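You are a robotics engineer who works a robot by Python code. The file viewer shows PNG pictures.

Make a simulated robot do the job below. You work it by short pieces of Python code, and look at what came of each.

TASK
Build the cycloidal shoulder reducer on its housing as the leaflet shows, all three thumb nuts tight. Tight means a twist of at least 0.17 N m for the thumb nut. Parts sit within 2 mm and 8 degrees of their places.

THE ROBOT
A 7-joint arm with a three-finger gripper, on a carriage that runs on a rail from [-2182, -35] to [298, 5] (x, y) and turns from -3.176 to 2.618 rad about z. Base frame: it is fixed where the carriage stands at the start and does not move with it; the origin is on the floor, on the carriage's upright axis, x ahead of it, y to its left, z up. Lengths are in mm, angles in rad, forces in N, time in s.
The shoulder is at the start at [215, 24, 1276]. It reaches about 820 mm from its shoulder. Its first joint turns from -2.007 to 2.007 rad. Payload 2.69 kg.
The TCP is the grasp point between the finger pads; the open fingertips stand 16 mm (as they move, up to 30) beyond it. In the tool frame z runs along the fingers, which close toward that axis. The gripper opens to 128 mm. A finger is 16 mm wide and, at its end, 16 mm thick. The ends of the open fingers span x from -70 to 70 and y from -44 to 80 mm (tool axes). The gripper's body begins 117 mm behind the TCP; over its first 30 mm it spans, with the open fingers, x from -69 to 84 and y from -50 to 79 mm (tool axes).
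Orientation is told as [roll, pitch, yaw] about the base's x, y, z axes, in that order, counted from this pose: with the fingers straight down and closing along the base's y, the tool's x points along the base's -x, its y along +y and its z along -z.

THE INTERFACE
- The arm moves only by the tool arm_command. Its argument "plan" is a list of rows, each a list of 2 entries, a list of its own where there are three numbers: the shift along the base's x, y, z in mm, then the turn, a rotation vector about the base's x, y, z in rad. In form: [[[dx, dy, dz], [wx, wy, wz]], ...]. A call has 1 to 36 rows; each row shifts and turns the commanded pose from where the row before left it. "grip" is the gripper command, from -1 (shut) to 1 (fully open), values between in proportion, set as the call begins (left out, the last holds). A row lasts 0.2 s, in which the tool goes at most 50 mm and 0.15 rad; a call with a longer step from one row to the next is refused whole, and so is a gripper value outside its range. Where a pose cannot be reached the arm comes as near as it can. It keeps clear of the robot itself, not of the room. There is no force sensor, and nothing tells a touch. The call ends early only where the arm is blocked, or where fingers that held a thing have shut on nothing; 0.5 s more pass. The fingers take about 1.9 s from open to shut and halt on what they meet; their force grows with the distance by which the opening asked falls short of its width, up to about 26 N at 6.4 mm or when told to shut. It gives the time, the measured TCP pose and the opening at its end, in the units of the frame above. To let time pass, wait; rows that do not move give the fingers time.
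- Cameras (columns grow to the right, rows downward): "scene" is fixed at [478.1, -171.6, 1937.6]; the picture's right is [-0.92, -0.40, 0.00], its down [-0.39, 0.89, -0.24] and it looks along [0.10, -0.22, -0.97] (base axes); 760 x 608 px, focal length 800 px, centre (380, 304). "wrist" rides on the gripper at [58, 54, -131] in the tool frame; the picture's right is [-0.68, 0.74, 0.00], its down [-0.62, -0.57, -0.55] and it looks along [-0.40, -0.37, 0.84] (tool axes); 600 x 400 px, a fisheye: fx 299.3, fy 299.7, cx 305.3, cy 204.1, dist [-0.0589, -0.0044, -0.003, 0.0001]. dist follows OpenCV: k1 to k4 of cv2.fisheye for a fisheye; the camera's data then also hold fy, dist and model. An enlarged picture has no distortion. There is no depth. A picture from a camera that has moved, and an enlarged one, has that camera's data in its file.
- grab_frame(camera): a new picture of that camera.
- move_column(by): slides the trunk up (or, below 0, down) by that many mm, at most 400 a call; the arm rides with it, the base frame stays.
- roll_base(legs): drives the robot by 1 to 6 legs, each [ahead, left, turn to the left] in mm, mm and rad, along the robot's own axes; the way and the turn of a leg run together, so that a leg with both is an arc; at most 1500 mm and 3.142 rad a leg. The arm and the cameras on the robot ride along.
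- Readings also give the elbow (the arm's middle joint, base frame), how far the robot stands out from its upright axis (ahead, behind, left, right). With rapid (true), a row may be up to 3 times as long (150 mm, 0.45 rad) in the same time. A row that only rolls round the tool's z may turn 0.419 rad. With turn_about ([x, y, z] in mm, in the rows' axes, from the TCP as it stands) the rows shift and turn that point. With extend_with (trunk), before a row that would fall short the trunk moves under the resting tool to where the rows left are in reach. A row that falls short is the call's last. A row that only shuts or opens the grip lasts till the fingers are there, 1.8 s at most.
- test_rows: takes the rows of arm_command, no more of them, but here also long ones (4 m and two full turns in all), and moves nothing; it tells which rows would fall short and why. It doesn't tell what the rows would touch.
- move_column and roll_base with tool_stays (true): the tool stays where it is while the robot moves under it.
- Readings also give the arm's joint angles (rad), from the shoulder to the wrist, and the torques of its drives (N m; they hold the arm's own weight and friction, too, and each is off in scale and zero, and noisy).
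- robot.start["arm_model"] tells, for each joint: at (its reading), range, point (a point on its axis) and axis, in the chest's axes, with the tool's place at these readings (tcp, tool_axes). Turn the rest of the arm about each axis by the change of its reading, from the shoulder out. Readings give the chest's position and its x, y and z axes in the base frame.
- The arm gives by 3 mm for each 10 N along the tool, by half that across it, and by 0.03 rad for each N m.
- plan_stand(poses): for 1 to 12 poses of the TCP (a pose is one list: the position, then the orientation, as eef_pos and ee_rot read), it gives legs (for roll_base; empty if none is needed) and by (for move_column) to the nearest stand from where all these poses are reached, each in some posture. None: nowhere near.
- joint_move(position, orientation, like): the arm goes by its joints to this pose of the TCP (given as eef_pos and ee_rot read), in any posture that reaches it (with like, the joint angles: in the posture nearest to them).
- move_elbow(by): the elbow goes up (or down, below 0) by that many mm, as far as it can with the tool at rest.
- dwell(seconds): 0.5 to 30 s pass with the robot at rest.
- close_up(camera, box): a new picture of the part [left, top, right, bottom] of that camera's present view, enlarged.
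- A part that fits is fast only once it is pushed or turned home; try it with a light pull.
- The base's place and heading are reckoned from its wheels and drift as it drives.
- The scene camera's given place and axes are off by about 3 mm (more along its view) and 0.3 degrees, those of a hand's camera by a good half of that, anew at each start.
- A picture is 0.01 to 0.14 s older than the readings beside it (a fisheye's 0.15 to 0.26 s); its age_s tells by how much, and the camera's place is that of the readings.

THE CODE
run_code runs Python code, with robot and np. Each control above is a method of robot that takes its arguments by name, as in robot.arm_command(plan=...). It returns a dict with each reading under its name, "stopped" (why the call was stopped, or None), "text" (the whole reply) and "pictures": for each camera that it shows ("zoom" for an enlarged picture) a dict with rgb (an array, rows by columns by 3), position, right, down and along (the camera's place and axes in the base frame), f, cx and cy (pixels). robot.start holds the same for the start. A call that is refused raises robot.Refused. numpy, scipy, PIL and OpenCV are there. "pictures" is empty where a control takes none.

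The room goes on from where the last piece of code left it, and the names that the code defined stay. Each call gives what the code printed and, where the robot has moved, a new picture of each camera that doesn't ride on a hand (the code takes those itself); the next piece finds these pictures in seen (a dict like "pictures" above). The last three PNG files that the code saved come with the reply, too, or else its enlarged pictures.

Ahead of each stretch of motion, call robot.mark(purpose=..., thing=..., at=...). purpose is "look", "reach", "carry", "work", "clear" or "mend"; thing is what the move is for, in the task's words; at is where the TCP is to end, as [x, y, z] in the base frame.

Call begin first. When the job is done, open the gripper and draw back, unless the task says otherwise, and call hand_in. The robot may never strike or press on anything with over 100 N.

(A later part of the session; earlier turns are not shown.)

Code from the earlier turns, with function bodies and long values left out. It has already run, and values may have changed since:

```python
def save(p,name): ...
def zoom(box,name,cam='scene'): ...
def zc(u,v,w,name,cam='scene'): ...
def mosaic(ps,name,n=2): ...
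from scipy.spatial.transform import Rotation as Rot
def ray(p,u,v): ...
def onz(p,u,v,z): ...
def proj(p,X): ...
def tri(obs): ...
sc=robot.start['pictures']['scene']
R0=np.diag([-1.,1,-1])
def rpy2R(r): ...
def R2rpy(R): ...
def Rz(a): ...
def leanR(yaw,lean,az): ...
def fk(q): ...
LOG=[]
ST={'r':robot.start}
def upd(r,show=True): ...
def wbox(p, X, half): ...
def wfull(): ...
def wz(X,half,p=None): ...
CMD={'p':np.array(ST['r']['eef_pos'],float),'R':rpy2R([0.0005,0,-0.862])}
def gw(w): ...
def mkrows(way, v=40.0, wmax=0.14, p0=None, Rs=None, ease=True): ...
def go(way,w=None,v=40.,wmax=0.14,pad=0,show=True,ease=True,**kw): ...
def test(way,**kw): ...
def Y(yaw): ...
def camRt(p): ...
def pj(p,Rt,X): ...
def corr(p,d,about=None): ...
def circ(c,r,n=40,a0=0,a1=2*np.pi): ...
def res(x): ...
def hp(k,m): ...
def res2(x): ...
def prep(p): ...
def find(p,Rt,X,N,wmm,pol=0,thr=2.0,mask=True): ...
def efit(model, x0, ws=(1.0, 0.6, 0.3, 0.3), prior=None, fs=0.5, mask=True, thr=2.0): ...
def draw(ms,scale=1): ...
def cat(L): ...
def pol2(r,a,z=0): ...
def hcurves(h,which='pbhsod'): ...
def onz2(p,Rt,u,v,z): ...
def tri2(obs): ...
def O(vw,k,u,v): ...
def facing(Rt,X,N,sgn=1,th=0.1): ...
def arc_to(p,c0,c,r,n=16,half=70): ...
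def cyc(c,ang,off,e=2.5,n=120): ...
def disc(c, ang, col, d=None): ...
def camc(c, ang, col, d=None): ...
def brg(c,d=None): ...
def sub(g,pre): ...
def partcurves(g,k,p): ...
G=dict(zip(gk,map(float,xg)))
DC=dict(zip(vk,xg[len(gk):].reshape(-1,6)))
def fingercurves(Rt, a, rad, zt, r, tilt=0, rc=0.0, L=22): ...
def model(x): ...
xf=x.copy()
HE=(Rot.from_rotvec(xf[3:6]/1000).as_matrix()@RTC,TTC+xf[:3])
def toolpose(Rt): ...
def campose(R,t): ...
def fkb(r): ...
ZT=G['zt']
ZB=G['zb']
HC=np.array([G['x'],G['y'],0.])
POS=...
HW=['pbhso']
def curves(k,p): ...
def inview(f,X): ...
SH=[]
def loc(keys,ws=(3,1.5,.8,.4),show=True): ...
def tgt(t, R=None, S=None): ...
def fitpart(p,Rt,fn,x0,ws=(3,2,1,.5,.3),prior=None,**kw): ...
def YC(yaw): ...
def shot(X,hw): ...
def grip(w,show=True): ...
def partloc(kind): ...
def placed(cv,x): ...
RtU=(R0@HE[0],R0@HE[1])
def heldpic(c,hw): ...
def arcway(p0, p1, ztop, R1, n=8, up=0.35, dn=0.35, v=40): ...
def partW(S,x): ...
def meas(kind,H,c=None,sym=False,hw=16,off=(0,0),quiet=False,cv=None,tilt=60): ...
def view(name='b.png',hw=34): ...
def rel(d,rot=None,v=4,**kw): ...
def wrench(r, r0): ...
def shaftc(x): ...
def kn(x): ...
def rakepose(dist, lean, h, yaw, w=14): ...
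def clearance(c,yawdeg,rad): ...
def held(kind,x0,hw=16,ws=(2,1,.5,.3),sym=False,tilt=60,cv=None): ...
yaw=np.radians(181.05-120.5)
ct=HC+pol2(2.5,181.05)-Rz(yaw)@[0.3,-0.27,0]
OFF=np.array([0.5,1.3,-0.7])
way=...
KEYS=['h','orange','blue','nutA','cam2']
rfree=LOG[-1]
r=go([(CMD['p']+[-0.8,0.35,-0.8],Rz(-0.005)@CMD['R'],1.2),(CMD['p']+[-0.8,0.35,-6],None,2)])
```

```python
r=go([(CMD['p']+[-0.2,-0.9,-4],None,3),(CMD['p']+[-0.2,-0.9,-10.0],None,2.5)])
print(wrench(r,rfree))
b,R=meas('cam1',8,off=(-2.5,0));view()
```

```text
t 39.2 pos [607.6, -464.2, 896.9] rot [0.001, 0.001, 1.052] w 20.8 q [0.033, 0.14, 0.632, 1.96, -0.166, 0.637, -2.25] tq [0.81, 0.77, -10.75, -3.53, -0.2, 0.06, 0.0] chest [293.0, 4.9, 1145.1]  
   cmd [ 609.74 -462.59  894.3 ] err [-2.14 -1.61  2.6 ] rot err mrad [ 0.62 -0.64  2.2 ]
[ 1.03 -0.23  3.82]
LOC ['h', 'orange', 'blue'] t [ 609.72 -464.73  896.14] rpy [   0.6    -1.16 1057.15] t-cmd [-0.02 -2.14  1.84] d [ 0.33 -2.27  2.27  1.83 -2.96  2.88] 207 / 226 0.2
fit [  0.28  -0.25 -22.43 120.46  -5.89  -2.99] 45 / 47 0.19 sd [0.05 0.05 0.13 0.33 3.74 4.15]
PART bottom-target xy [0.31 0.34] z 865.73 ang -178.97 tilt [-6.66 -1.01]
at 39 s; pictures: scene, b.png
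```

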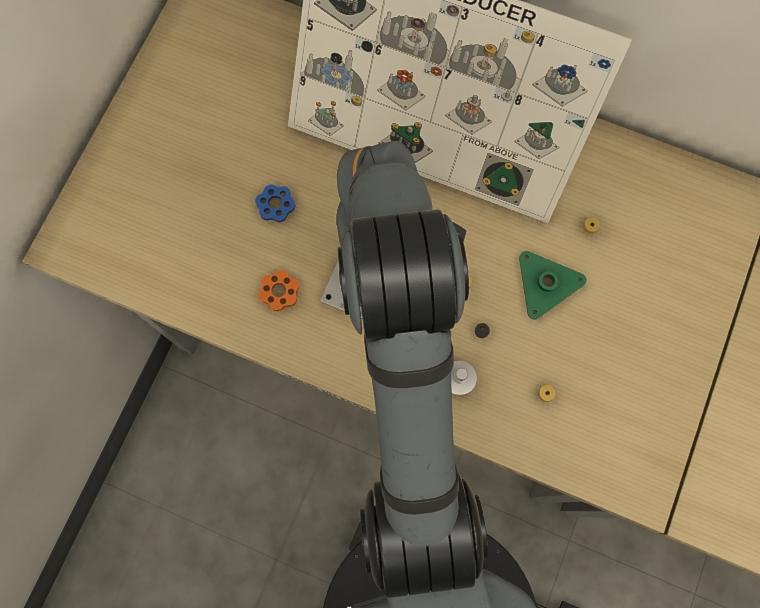

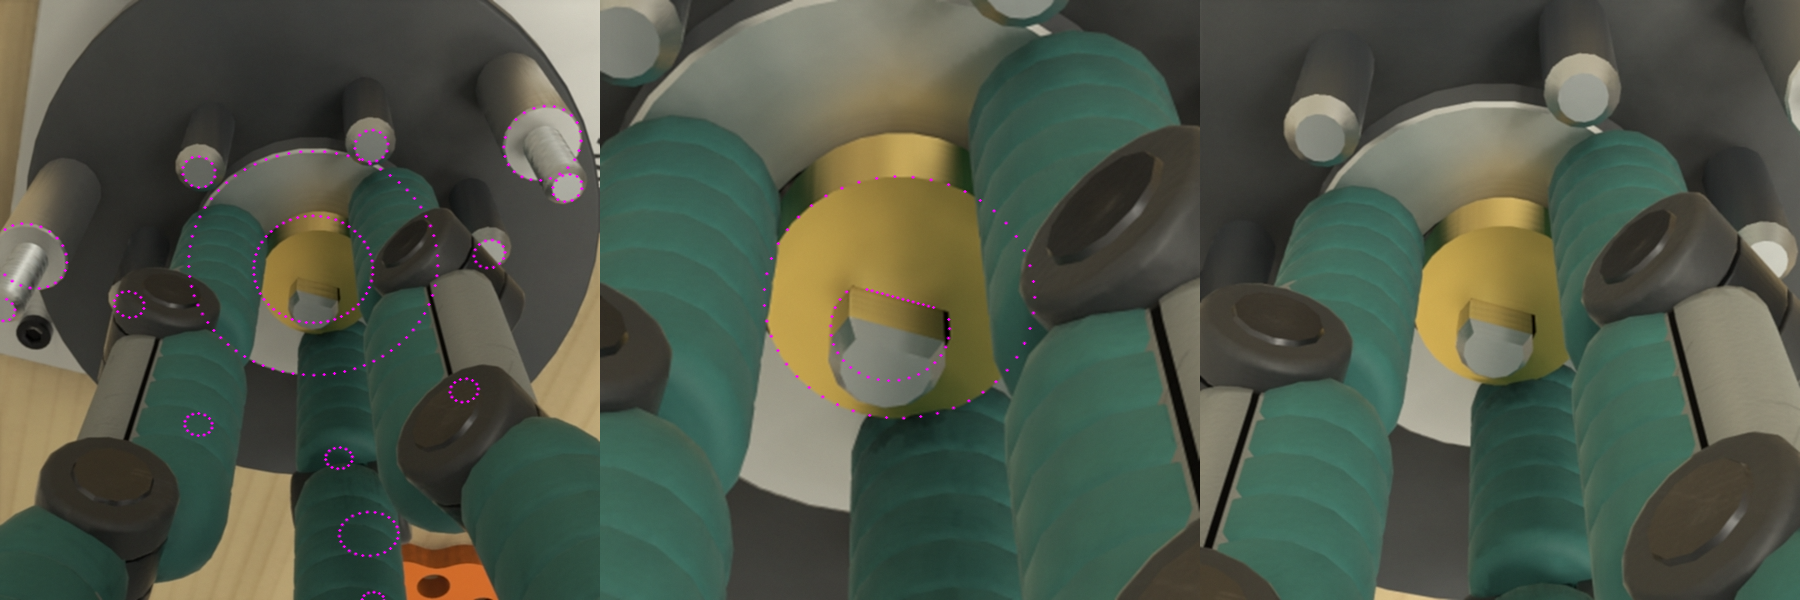

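```python
robot.mark(purpose='work',thing='brass cam',at=[float(ct[0]),float(ct[1]),895.0])
r=rel([-0.3,-0.3,-2.2],v=1.5)
print(wrench(r,rfree))
b,R=meas('cam1',8,off=(-2.5,0));view();save(ST['S']['f'],'a.png')
```

```text
t 39.8 pos [607.6, -464.2, 896.8] rot [0.001, 0.001, 1.052] w 20.8 q [0.035, 0.14, 0.635, 1.957, -0.166, 0.639, -2.25] tq [2.84, 0.8, -9.74, -2.89, -0.43, -0.46, -0.03] chest [292.9, 5.5, 1146.2]  
   cmd [ 609.44 -462.89  892.1 ] err [-1.84 -1.31  4.7 ] rot err mrad [ 0.62 -0.64  2.2 ]
[2.1  2.08 9.53]
LOC ['h', 'orange', 'blue'] t [ 609.63 -464.78  894.49] rpy [   2.61   -0.56 1055.32] t-cmd [ 0.19 -1.9   2.39] d [ 0.56 -2.25  0.97  2.32 -0.39  1.05] 198 / 224 0.19
fit [  0.27  -0.23 -22.23 120.7    2.71   1.41] 46 / 50 0.29 sd [0.05 0.05 0.13 0.33 3.7  4.04]
PART bottom-target xy [0.05 0.3 ] z 864.25 ang -178.84 tilt [ 5.05 -1.89]
at 40 s; pictures: scene, b.png, a.png
```

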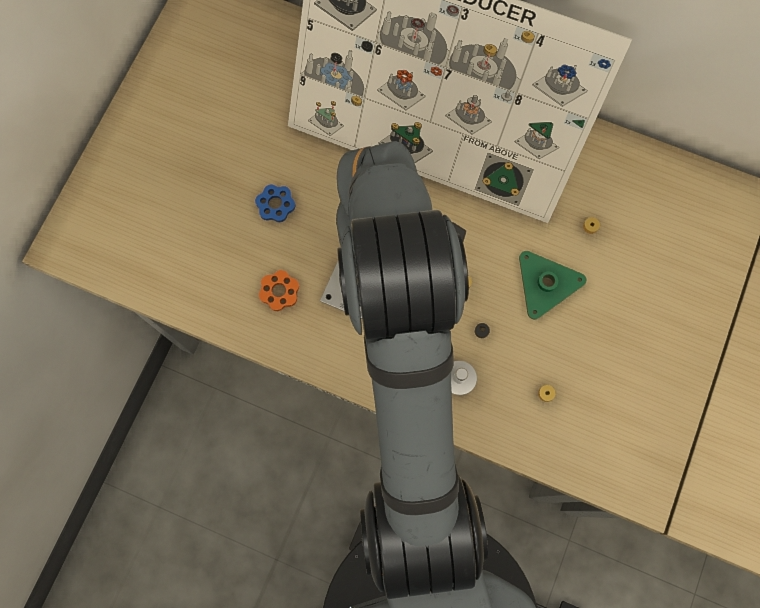

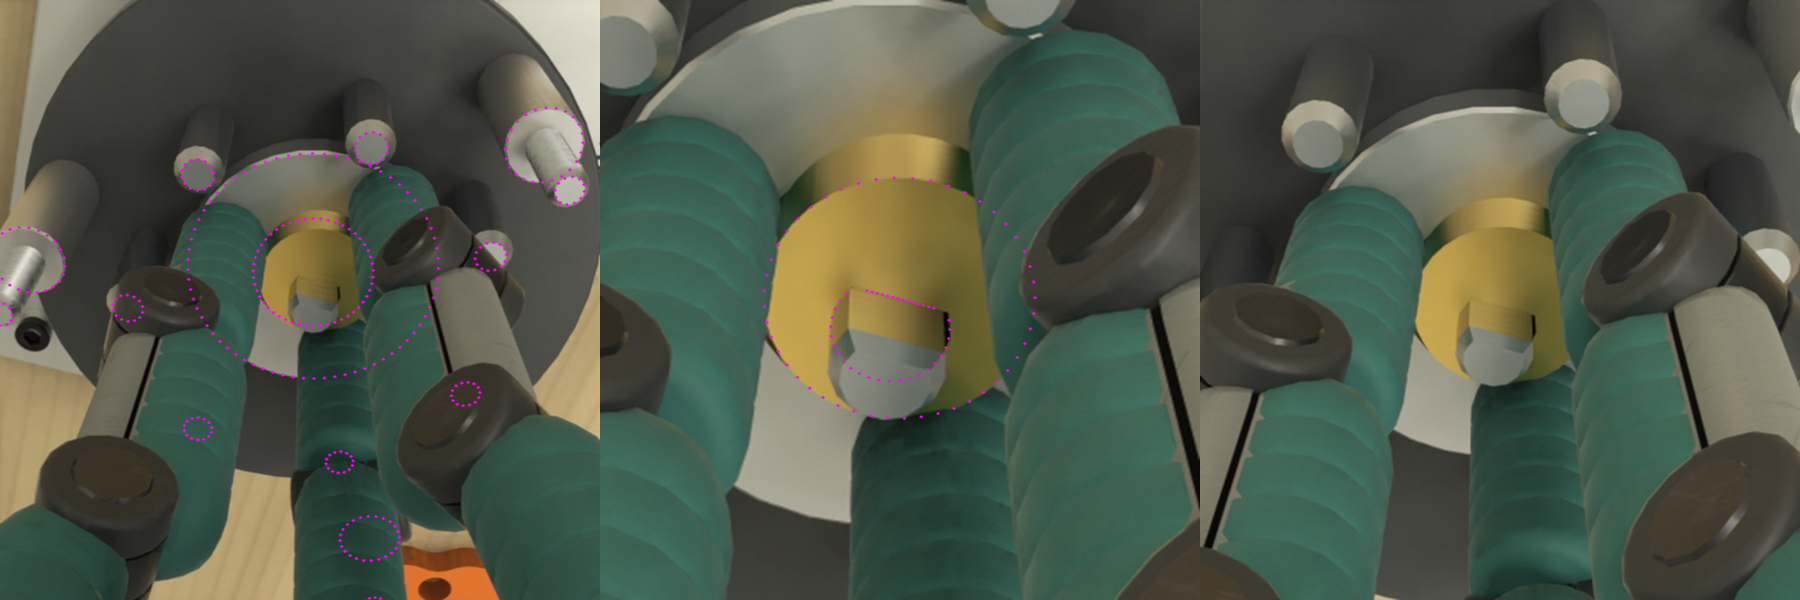

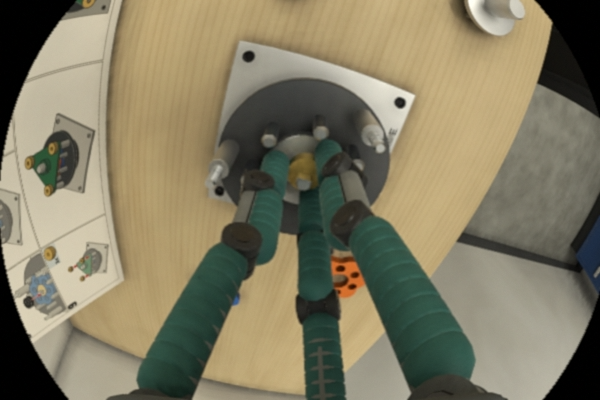

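```python
def tipfit(w,z0=29.5):
    ps=[heldpic(R0@pol2(w/2+8,a,18),15) for a in (90,330,210)]
    m=lambda x:[(p,HE,X,N,0) for p,a in zip(ps,(90,330,210)) for X,N in fingercurves(HE,a,x[1],x[0],xf[9],x[2],xf[12])]
    x=efit(m,[z0,w/2+8,0.02],ws=(2,1,.6,.4),fs=2,mask=False);print('tip z,rad,tilt',x,efit.info);tipfit.ms=m(x);return x
robot.mark(purpose='clear',thing='brass cam',at=[610,-464,925])
r=rel([0,0,1.5],w=24.5,pad=1)
S=loc(KEYS);p=shot(HC+[-2,0,ZB+8],16)
xc=fitpart(p,S['Rt'],lambda x:camc(x[:3],x[3],'cam1',sub(G,'c_')),[*(HC+pol2(2.5,181,ZB+8)),181],ws=(1,.5,.3));print(xc[:3]-HC-[0,0,ZB])
rel([0,0,31],v=12,show=False)
c=np.array([G['ux'],G['uy'],ZT]);yg=np.radians(G['ua']-60)
robot.mark(purpose='reach',thing='blue disc',at=[float(c[0]),float(c[1]),ZT+33])
o=np.array([0,1.6,0.3])
way=[([614,-464,952],YC(1.0),28),([670,-474,955],YC(0.55)),([770,-500,905],YC(-0.45)),(c+[0,0,58]+o,YC(yg),25),(c+[0,0,44]+o,None,10)]
test(way)
r=go(way,w=70,v=40)
S=loc(['blue','orange','h']);print(S['t']-c)
tipfit(r['grip_width'],28)
save(S['f'],'a.png');mosaic(draw(S['ms'])[:1]+draw(fitpart.ms)+[p]+draw(tipfit.ms),'b.png',3)
```

```text
t 40.6 pos [607.9, -464.1, 897.0] rot [-0.004, -0.002, 1.053] w 24.6 q [0.038, 0.14, 0.634, 1.962, -0.157, 0.632, -2.258] tq [0.47, 0.08, -10.33, -2.5, 0.12, 0.1, -0.05] chest [292.7, 5.1, 1146.1]  
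   cmd [ 609.44 -462.89  893.6 ] err [-1.54 -1.21  3.4 ] rot err mrad [ 0.74 -6.47  3.2 ]
LOC ['h', 'orange', 'blue'] t [ 608.08 -465.46  894.15] rpy [  -2.22   -3.64 1055.42] t-cmd [-1.36 -2.57  0.55] d [-0.84 -3.07 -0.82  2.05  0.04 -0.06] 251 / 271 0.17
fit [ 609.93 -464.79  872.16  181.71] 54 / 58 0.27 sd [0.06 0.02 0.12 0.3 ]
[-2.39  0.07  7.41]
every row is in reach
t 45.6 pos [798.3, -507.5, 862.9] rot [-0.002, -0.001, -0.793] w 70.4 q [-0.206, 0.169, 1.203, 0.834, -0.365, 1.302, -0.396] tq [0.9, 1.16, -18.66, -5.41, -0.05, -0.08, -0.03] chest [293.1, 5.6, 1145.9]  
   cmd [ 800.04 -506.81  862.01] err [-1.74 -0.69  0.89] rot err mrad [-1.12 -1.28 -1.44]
LOC ['blue'] t [ 799.68 -508.63  863.82] rpy [   1.89   -2.01 -791.02] t-cmd [-0.36 -1.82  1.81] d [ 0.25  0.04  3.48 -0.5  -3.21  0.21] 239 / 261 0.25
[-0.36 -0.22 46.11]
tip z,rad,tilt [28.93 43.05  0.02] {'n': 126, 'inl': 114, 'med': 0.47, 'sd': array([0.02, 0.01, 0.  ])}
at 46 s; pictures: scene, a.png, b.png
```

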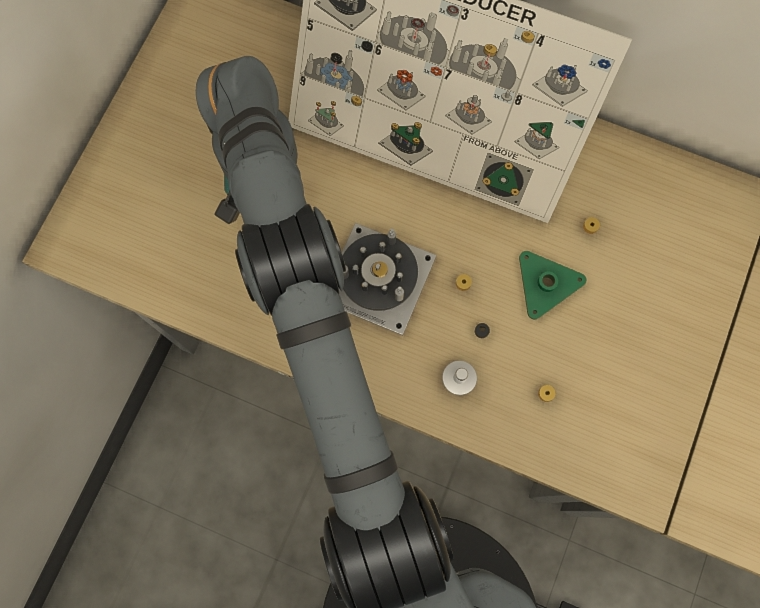

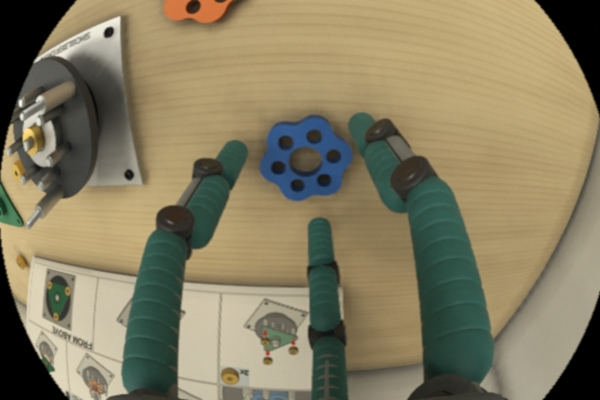

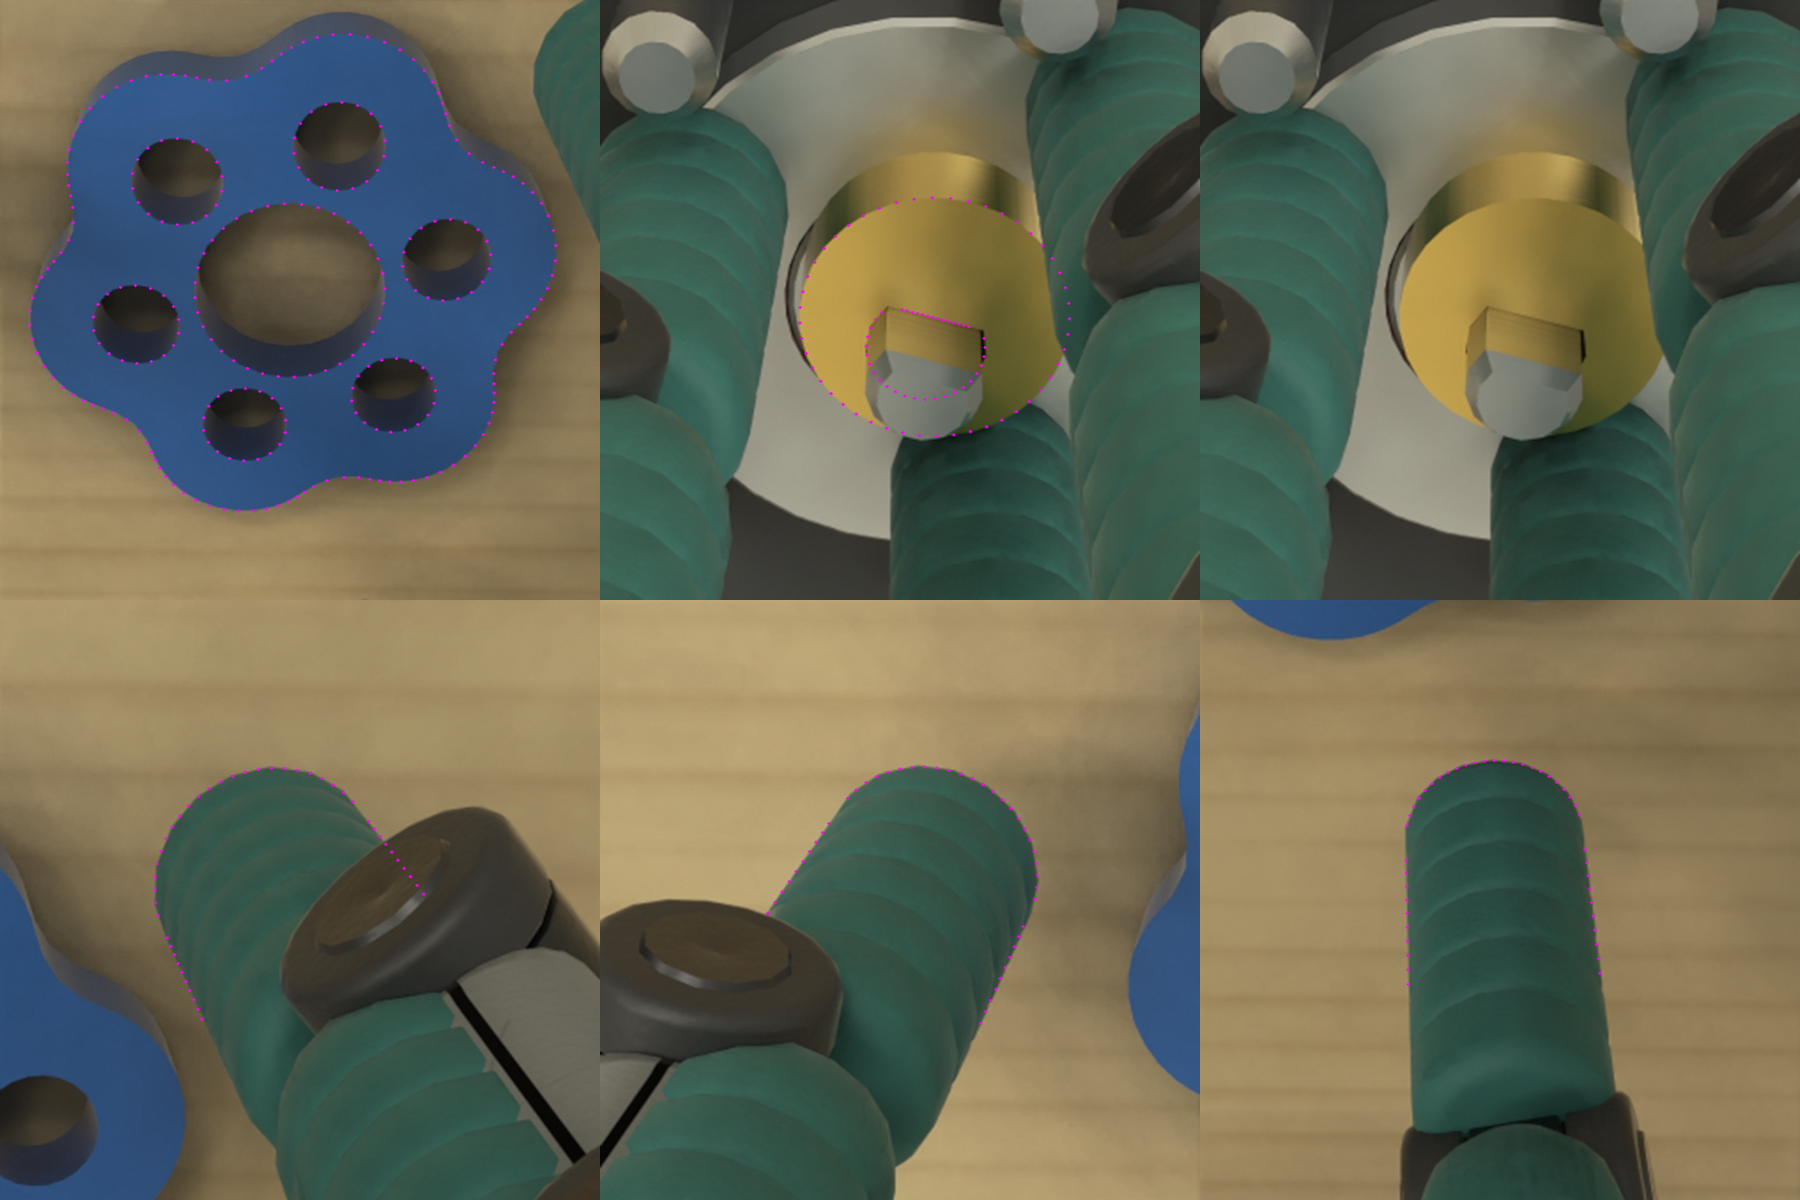

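```python
def scz(X,hw):
    Rt=corr(sc,DC['S']);u,v=pj(sc,Rt,np.array(X,float));s=hw*800/np.linalg.norm(np.array(X)-Rt[1])
    p=robot.close_up(camera='scene',box=[int(u-s*1.25),int(v-s),int(u+s*1.25),int(v+s)])['pictures']['zoom'];return p,Rt
ps_,RtS=scz(HC+[0,0,ZB+8],26)
xc=fitpart(ps_,RtS,lambda x:camc([x[0],x[1],ZB+8],x[2],'cam1',sub(G,'c_')),[*(HC+pol2(2.5,181))[:2],181],ws=(1,.5,.3));print(xc[:2]-HC[:2]);ms0=fitpart.ms
rel([0.3,0.2,-11.6])
S=loc(['blue']);print(S['t']-c)
mosaic(draw(S['ms'])[:1]+draw(ms0),'b.png',2)
```

```text
fit [ 609.64 -464.85  182.16] 68 / 73 0.37 sd [0.01 0.01 0.32]
[-2.68  0.01]
t 46.8 pos [798.4, -508.5, 851.3] rot [-0.002, -0.003, -0.793] w 70.4 q [-0.206, 0.171, 1.227, 0.829, -0.356, 1.276, -0.391] tq [1.18, 0.56, -18.87, -5.46, -0.14, -0.12, 0.04] chest [293.0, 5.5, 1145.9]  
   cmd [ 800.34 -506.61  850.41] err [-1.94 -1.89  0.89] rot err mrad [-2.54 -2.68 -1.44]
LOC ['blue'] t [ 798.88 -508.8   850.42] rpy [   3.12   -3.37 -787.62] t-cmd [-1.46 -2.19  0.01] d [-0.37  1.57  1.56  0.75 -4.37  2.36] 250 / 260 0.22
[-1.16 -0.39 32.71]
at 47 s; pictures: scene, b.png
```

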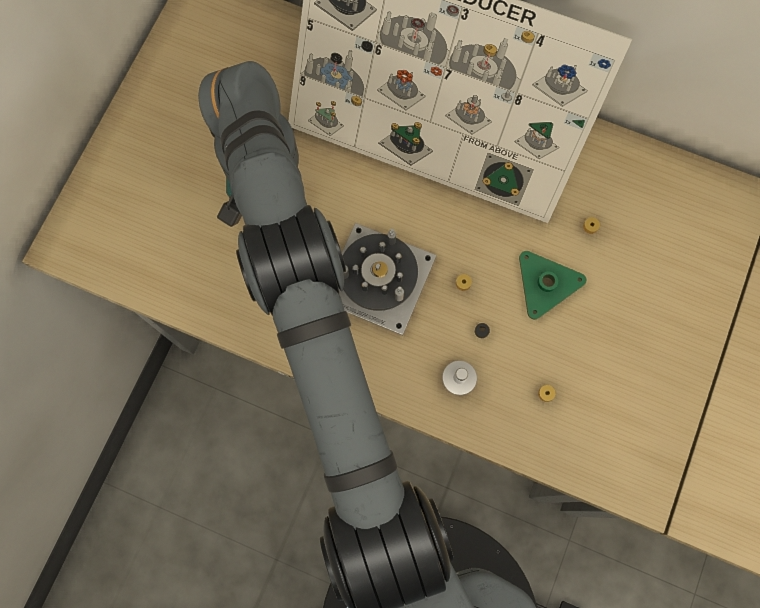

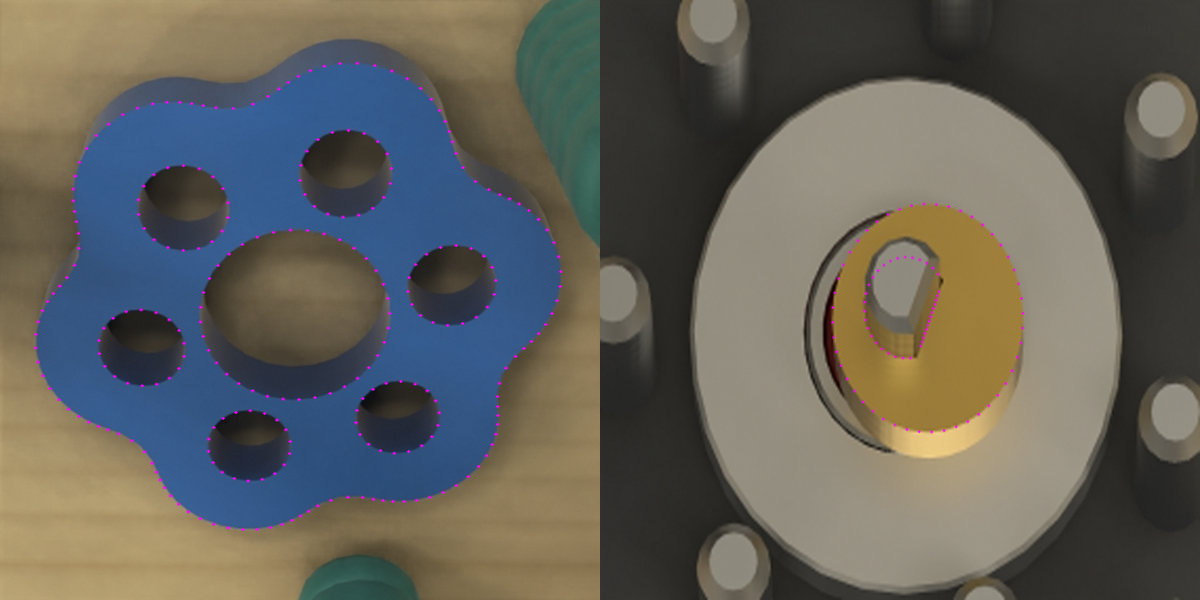

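```python
r=rel([0.9,0.3,0.8],w=45.5,pad=4)
hd=held('blue',[0.3,-0.27,-25.3,60,0,0],hw=33)
S=loc(['blue']);print(S['t']-c)
mosaic(draw(fitpart.ms),'b.png',1)
```

```text
t 48.0 pos [799.5, -507.8, 850.8] rot [-0.002, -0.003, -0.79] w 50.5 q [-0.206, 0.169, 1.229, 0.824, -0.358, 1.278, -0.389] tq [1.08, 0.32, -18.42, -5.42, -0.18, -0.02, -0.06] chest [292.9, 5.5, 1145.9]  
   cmd [ 801.24 -506.31  851.21] err [-1.74 -1.49 -0.41] rot err mrad [-2.54 -2.69  1.56]
fit [  0.17  -0.15 -24.25  59.8   -3.11   4.94] 197 / 202 0.2 sd [0.03 0.02 0.07 0.03 1.19 1.21]
LOC ['blue'] t [ 799.88 -508.21  849.85] rpy [   3.1    -4.61 -786.  ] t-cmd [-1.36 -1.9  -1.36] d [-0.71  1.67 -0.69 -0.69 -4.34  3.12] 200 / 208 0.23
[-0.16  0.2  32.14]
at 48 s; pictures: scene, b.png
```

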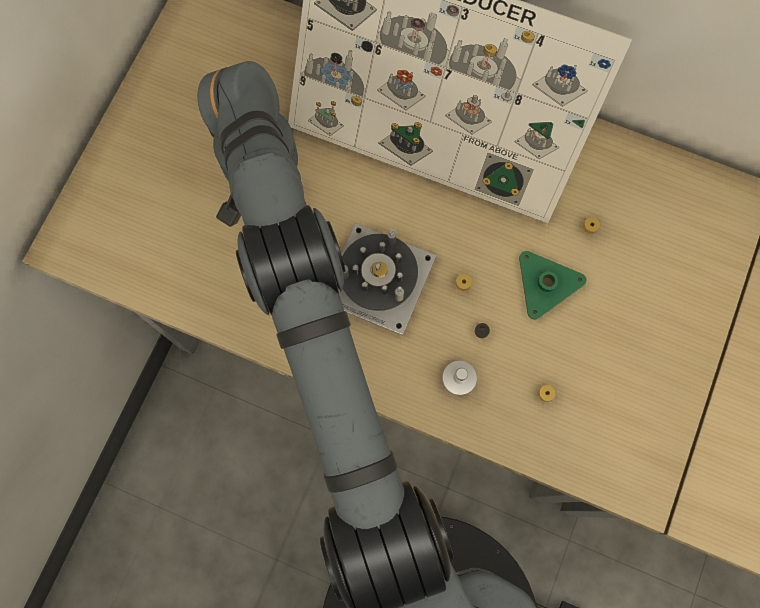

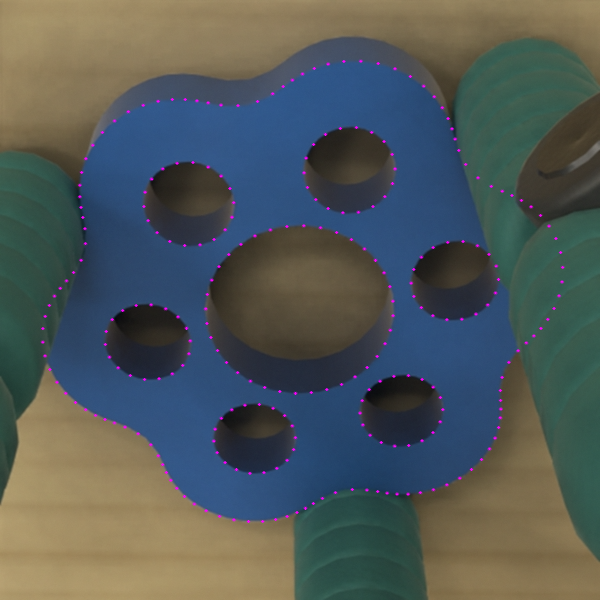

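```python
yaw=np.radians(31.05-59.8);cB=HC+[-2.56,-0.03,0];ct=cB-Rz(yaw)@[hd[0],hd[1],0]
robot.mark(purpose='carry',thing='blue disc',at=[float(ct[0]),float(ct[1]),912.0])
OFF=np.array([0.5,2.0,-0.8])
way=[([798,-506,880],None),([770,-500,935],YC(-0.72)),([700,-484,958],YC(-0.6)),([622,-466,954],YC(yaw)),(ct+[0,0,942]+OFF,YC(yaw),20),(ct+[0,0,924]+OFF,None,10)]
r=go(way,v=38)
KEYS=['h','orange','nutA','cam2'];HW[0]='pso'
b,R=meas('blue',8,c=cB,hw=33);view(hw=45);save(ST['S']['f'],'a.png')
```

```text
t 50.7 pos [609.7, -465.1, 923.1] rot [0.0, 0.001, -0.504] w 50.5 q [-0.262, 0.555, 0.606, 1.854, -0.208, 0.794, -0.857] tq [0.68, 0.13, -13.27, -4.85, -0.14, -0.1, 0.03] chest [292.8, 5.6, 1145.8]  
   cmd [ 610.18 -462.67  923.2 ] err [-0.48 -2.43 -0.1 ] rot err mrad [ 1.48 -1.13 -0.22]
LOC ['h', 'orange', 'nutA', 'cam2'] t [ 611.07 -465.33  921.68] rpy [   0.38   -0.69 -498.86] t-cmd [ 0.89 -2.65 -1.52] d [-0.04 -0.72  0.23 -0.64 -2.63  3.51] 471 / 492 0.14
fit [  0.17  -0.14 -24.17  59.85   1.4    4.92] 184 / 192 0.11 sd [0.03 0.03 0.07 0.03 1.2  1.16]
PART bottom-target xy [ 1.39 -0.61] z 889.51 ang 31.27 tilt [ 2.86 -3.59]
at 51 s; pictures: scene, b.png, a.png
```

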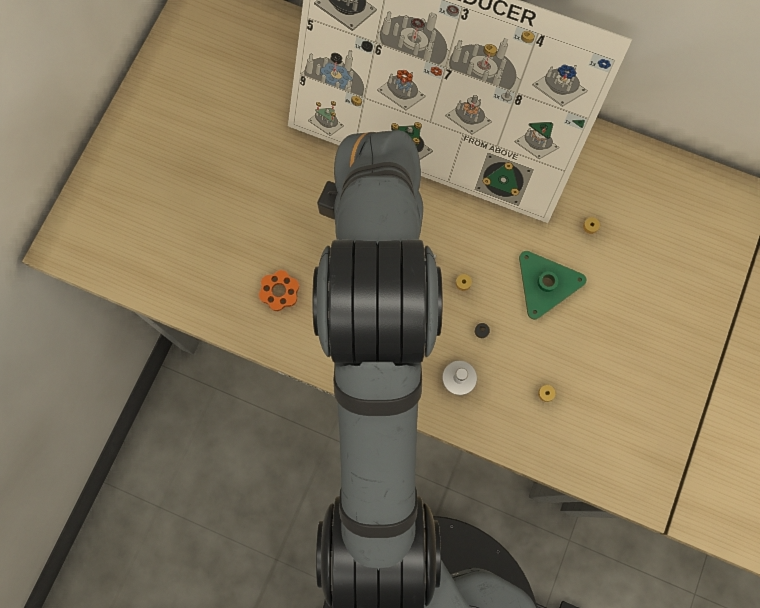

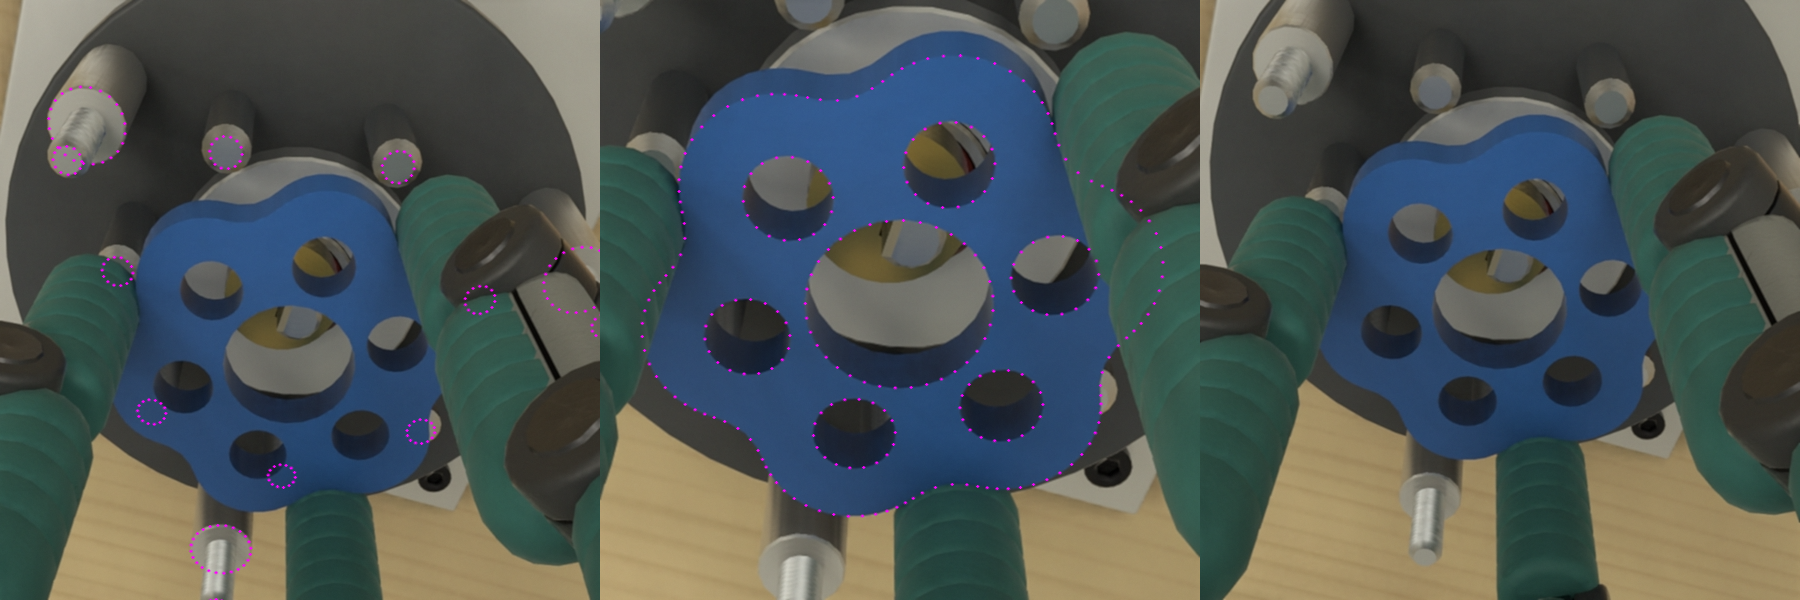

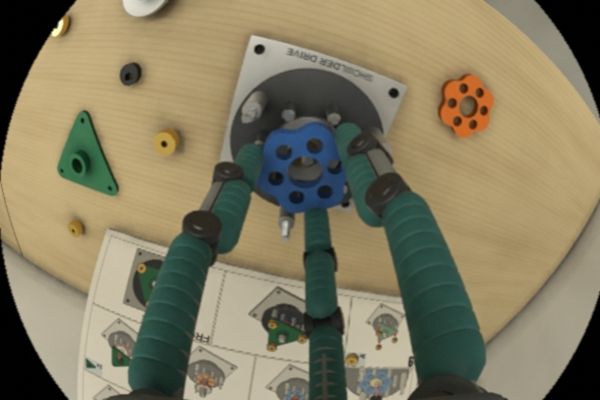

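```python
rel([-1.5,0.6,-6.2],v=3.2)
b,R=meas('blue',8,c=cB,hw=33);view(hw=45)
```

```text
t 51.6 pos [606.7, -465.1, 917.4] rot [0.0, 0.003, -0.504] w 50.5 q [-0.264, 0.56, 0.616, 1.866, -0.201, 0.768, -0.855] tq [0.7, 0.81, -13.78, -3.99, -0.09, -0.14, 0.02] chest [293.0, 5.5, 1145.8]  
   cmd [ 608.68 -462.07  917.  ] err [-1.98 -3.03  0.4 ] rot err mrad [ 2.45  0.63 -0.22]
LOC ['h', 'orange', 'nutA', 'cam2'] t [ 608.4  -464.26  918.14] rpy [  -3.25   -7.64 -505.67] t-cmd [-0.28 -2.19  1.14] d [-0.26 -0.01  1.18 -7.14 -6.68 -4.36] 284 / 313 0.34
fit [  0.17  -0.14 -24.19  59.85   1.44   4.24] 189 / 198 0.12 sd [0.03 0.02 0.07 0.03 1.16 1.12]
PART bottom-target xy [-1.14  0.24] z 885.96 ang 30.87 tilt [-2.1   3.23]
at 52 s; pictures: scene, b.png
```

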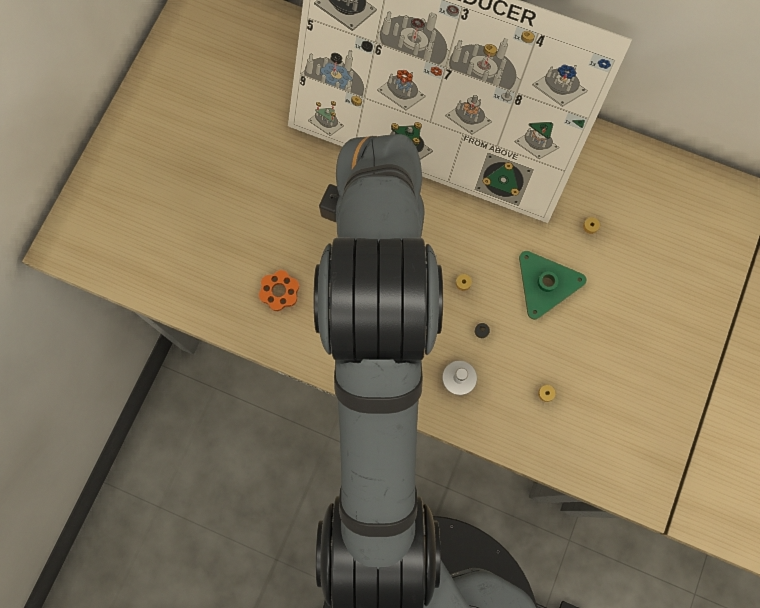

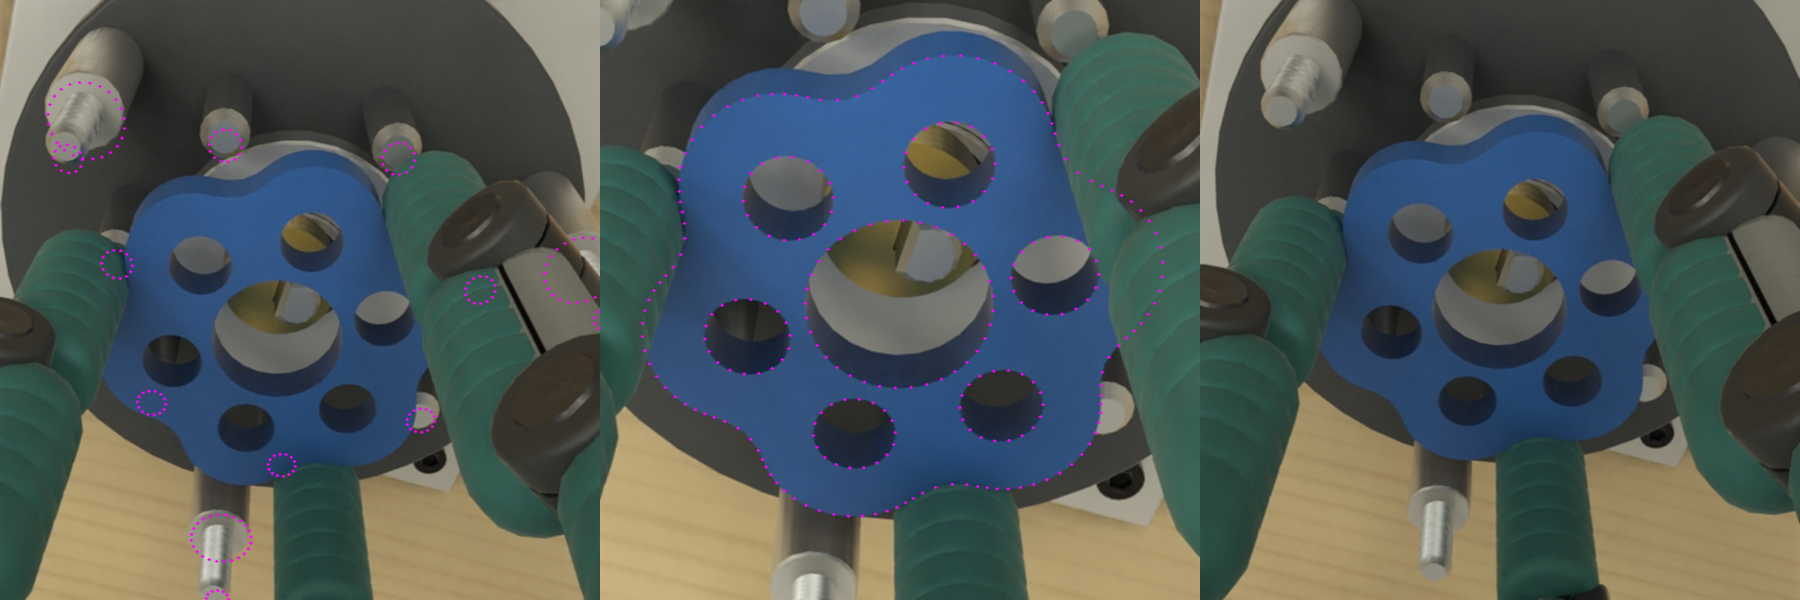

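```python
def loc(keys,show=True):
    f=wfull();ps={k:wz(*POS[k],f) for k in keys if inview(f,POS[k][0])}
    cv={k:curves(k,p) for k,p in ps.items()}
    def model(x):
        Rt=corr(f,x);return [(ps[k],Rt,*c) for k in ps for c in cv[k]]
    d0=np.array([0,-.5,0.8,0.5,-2,1.5]);pr=lambda x:(x-d0)/[1.5,1.5,1.5,3,3,3];starts=[d0]
    S0=ST['S'];Rc,tc=camRt(f)
    if np.linalg.norm(S0['cmd'][0]-CMD['p'])<40:
        Rp,tp=campose(CMD['R']@S0['cmd'][1].T@S0['R'],S0['t']+CMD['p']-S0['cmd'][0]);starts.append(np.r_[tp-tc,1000*Rot.from_matrix(Rp@Rc.T).as_rotvec()])
    Rp,tp=campose(rpy2R(ST['r']['ee_rot']),np.array(ST['r']['eef_pos'])+[1.2,-.3,-1.2]);starts.append(np.r_[tp-tc,1000*Rot.from_matrix(Rp@Rc.T).as_rotvec()+[0.5,-2,3]])
    best=None
    for s0 in starts:
        x=efit(model,s0,ws=(3,2),prior=pr,fs=6.0);x=efit(model,x,ws=(1.2,),prior=pr,fs=2.0);x=efit(model,x,ws=(.6,.4),prior=pr,fs=1.0)
        if best is None or efit.info['inl']>best[1]['inl']: best=(x,dict(efit.info))
    x,info=best
    Rt=corr(f,x);R,t=toolpose(Rt);S=dict(f=f,ps=ps,Rt=Rt,R=R,t=t,ms=model(x),r=LOG[-1],cmd=(CMD['p'].copy(),CMD['R'].copy()),info=info);SH.append(S);ST['S']=S
    if len(SH)>6: SH[-7].pop('ps',None);SH[-7].pop('ms',None)
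    if show: print('LOC',list(ps),'t',t,'rpy',1000*R2rpy(R),'t-cmd',t-CMD['p'],'d',x,info['inl'],'/',info['n'],info['med'])
    return S
b,R=meas('blue',8,c=cB,hw=33);view(hw=45)
```

```text
LOC ['h', 'orange', 'nutA', 'cam2'] t [ 609.23 -465.62  918.09] rpy [   0.16   -2.03 -499.18] t-cmd [ 0.55 -3.55  1.09] d [ 0.5  -2.29  1.65 -1.43 -3.42  2.14] 481 / 496 0.16
fit [  0.17  -0.14 -24.17  59.85   1.59   4.23] 192 / 197 0.12 sd [0.03 0.02 0.07 0.03 1.16 1.12]
PART bottom-target xy [-0.41 -0.93] z 885.92 ang 31.25 tilt [ 1.1  -2.59]
at 52 s; pictures: b.png
```

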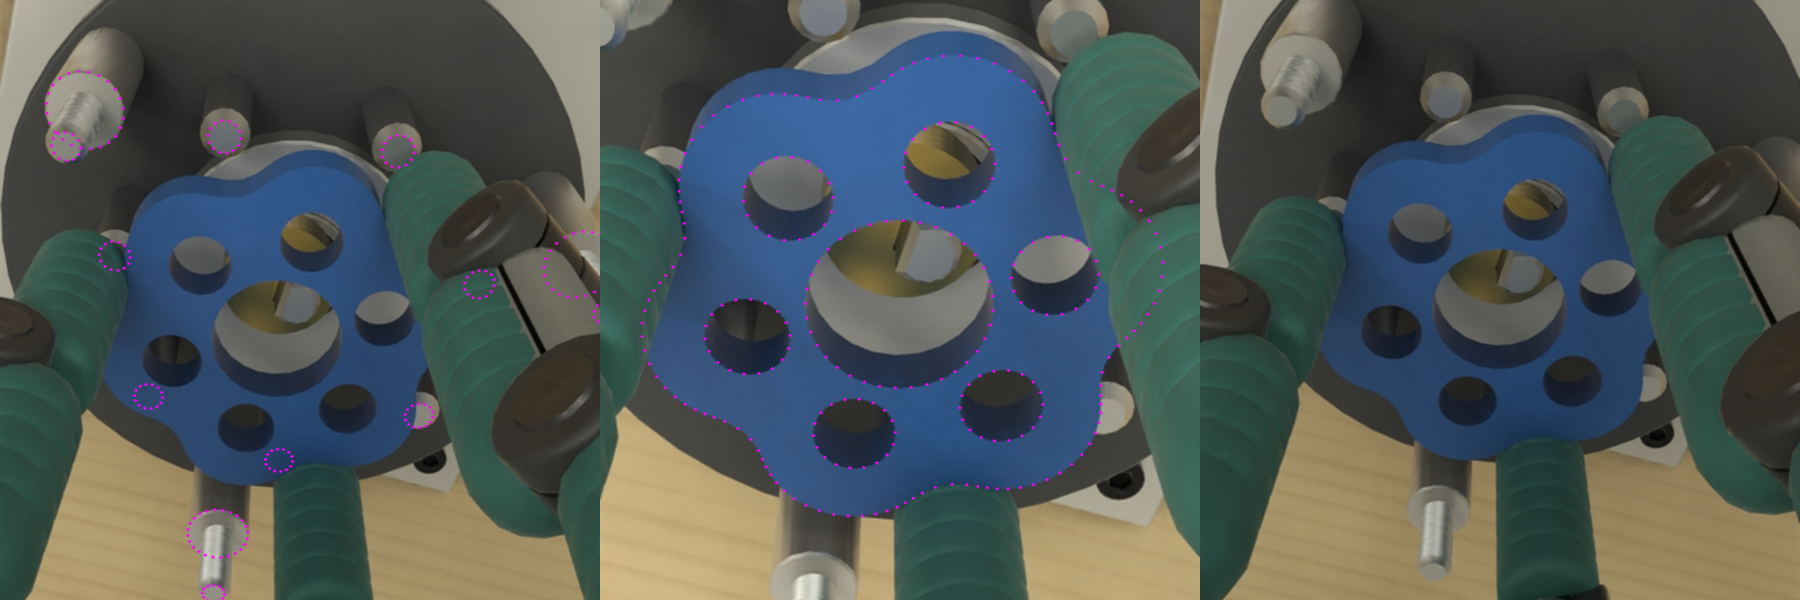

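```python
rfree=LOG[-1]
r=rel([0.3,0.6,-3.8],v=2)
print(wrench(r,rfree))
b,R=meas('blue',8,c=cB,hw=33);view(hw=45)
```

```text
t 52.3 pos [607.4, -464.5, 913.6] rot [-0.001, 0.001, -0.504] w 50.5 q [-0.265, 0.562, 0.623, 1.868, -0.197, 0.754, -0.852] tq [1.42, 0.84, -12.7, -3.48, -0.34, 0.01, -0.01] chest [292.9, 5.6, 1145.8]  
   cmd [ 608.98 -461.47  913.2 ] err [-1.58 -3.03  0.4 ] rot err mrad [ 0.6  -0.64 -0.22]
[ 1.39 -0.19  1.89]
LOC ['h', 'orange', 'nutA', 'cam2'] t [ 608.78 -464.55  913.28] rpy [   0.47   -1.24 -499.07] t-cmd [-0.21 -3.08  0.08] d [ 0.01 -0.31  0.81  0.37 -2.56  0.73] 481 / 501 0.17
fit [  0.14  -0.12 -24.11  59.84   1.16   4.89] 192 / 194 0.1 sd [0.02 0.02 0.07 0.03 1.14 1.15]
PART bottom-target xy [-0.9   0.19] z 881.17 ang 31.25 tilt [ 2.43 -3.18]
at 52 s; pictures: scene, b.png
```

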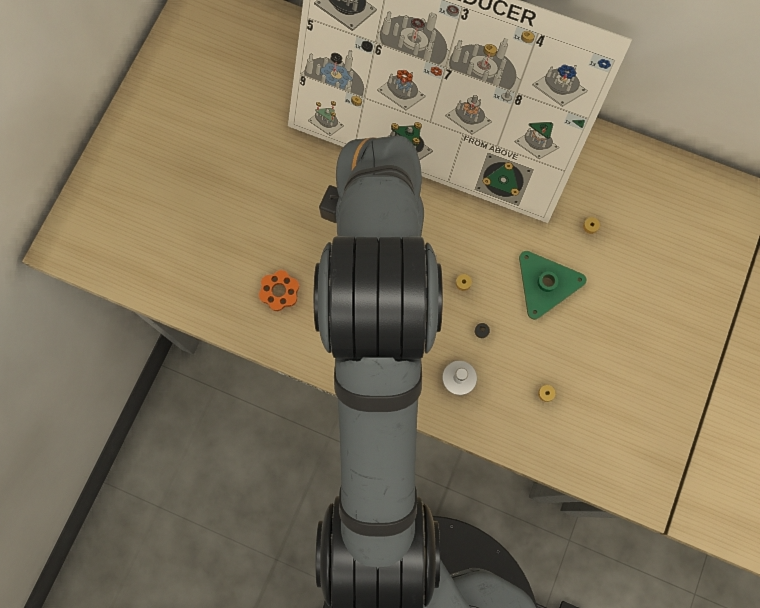

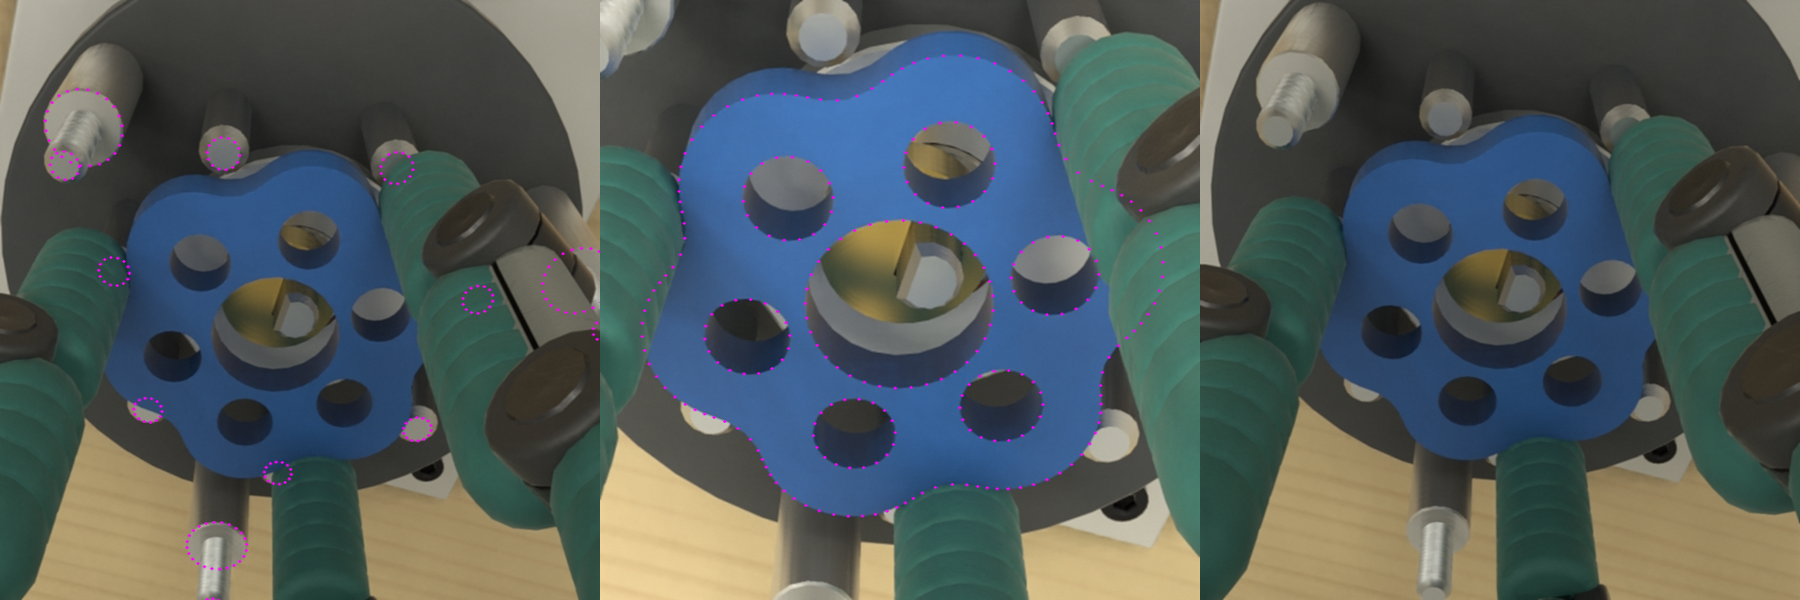

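```python
r=rel([1.1,-0.3,-1.5],v=1.2)
print(wrench(r,rfree))
b,R=meas('blue',8,c=cB,hw=33);view(hw=45)
```

```text
t 52.9 pos [607.9, -464.3, 913.1] rot [0.0, 0.001, -0.504] w 50.5 q [-0.265, 0.562, 0.627, 1.866, -0.197, 0.754, -0.85] tq [0.9, 0.28, -12.86, -4.08, 0.04, -0.07, 0.04] chest [292.7, 5.6, 1145.8]  
   cmd [ 610.08 -461.77  911.7 ] err [-2.18 -2.53  1.4 ] rot err mrad [ 1.48 -1.13 -0.22]
[-0.49 -0.22  1.38]
LOC ['h', 'orange', 'nutA', 'cam2'] t [ 609.55 -464.36  911.67] rpy [   0.17   -1.04 -499.  ] t-cmd [-0.53 -2.59 -0.03] d [ 0.33 -0.2  -0.41 -0.96 -2.19  0.91] 487 / 511 0.15
fit [  0.15  -0.13 -24.15  59.83   1.01   4.37] 192 / 196 0.12 sd [0.02 0.02 0.07 0.03 1.13 1.15]
PART bottom-target xy [-0.13  0.36] z 879.53 ang 31.24 tilt [ 2.36 -2.63]
at 53 s; pictures: scene, b.png
```

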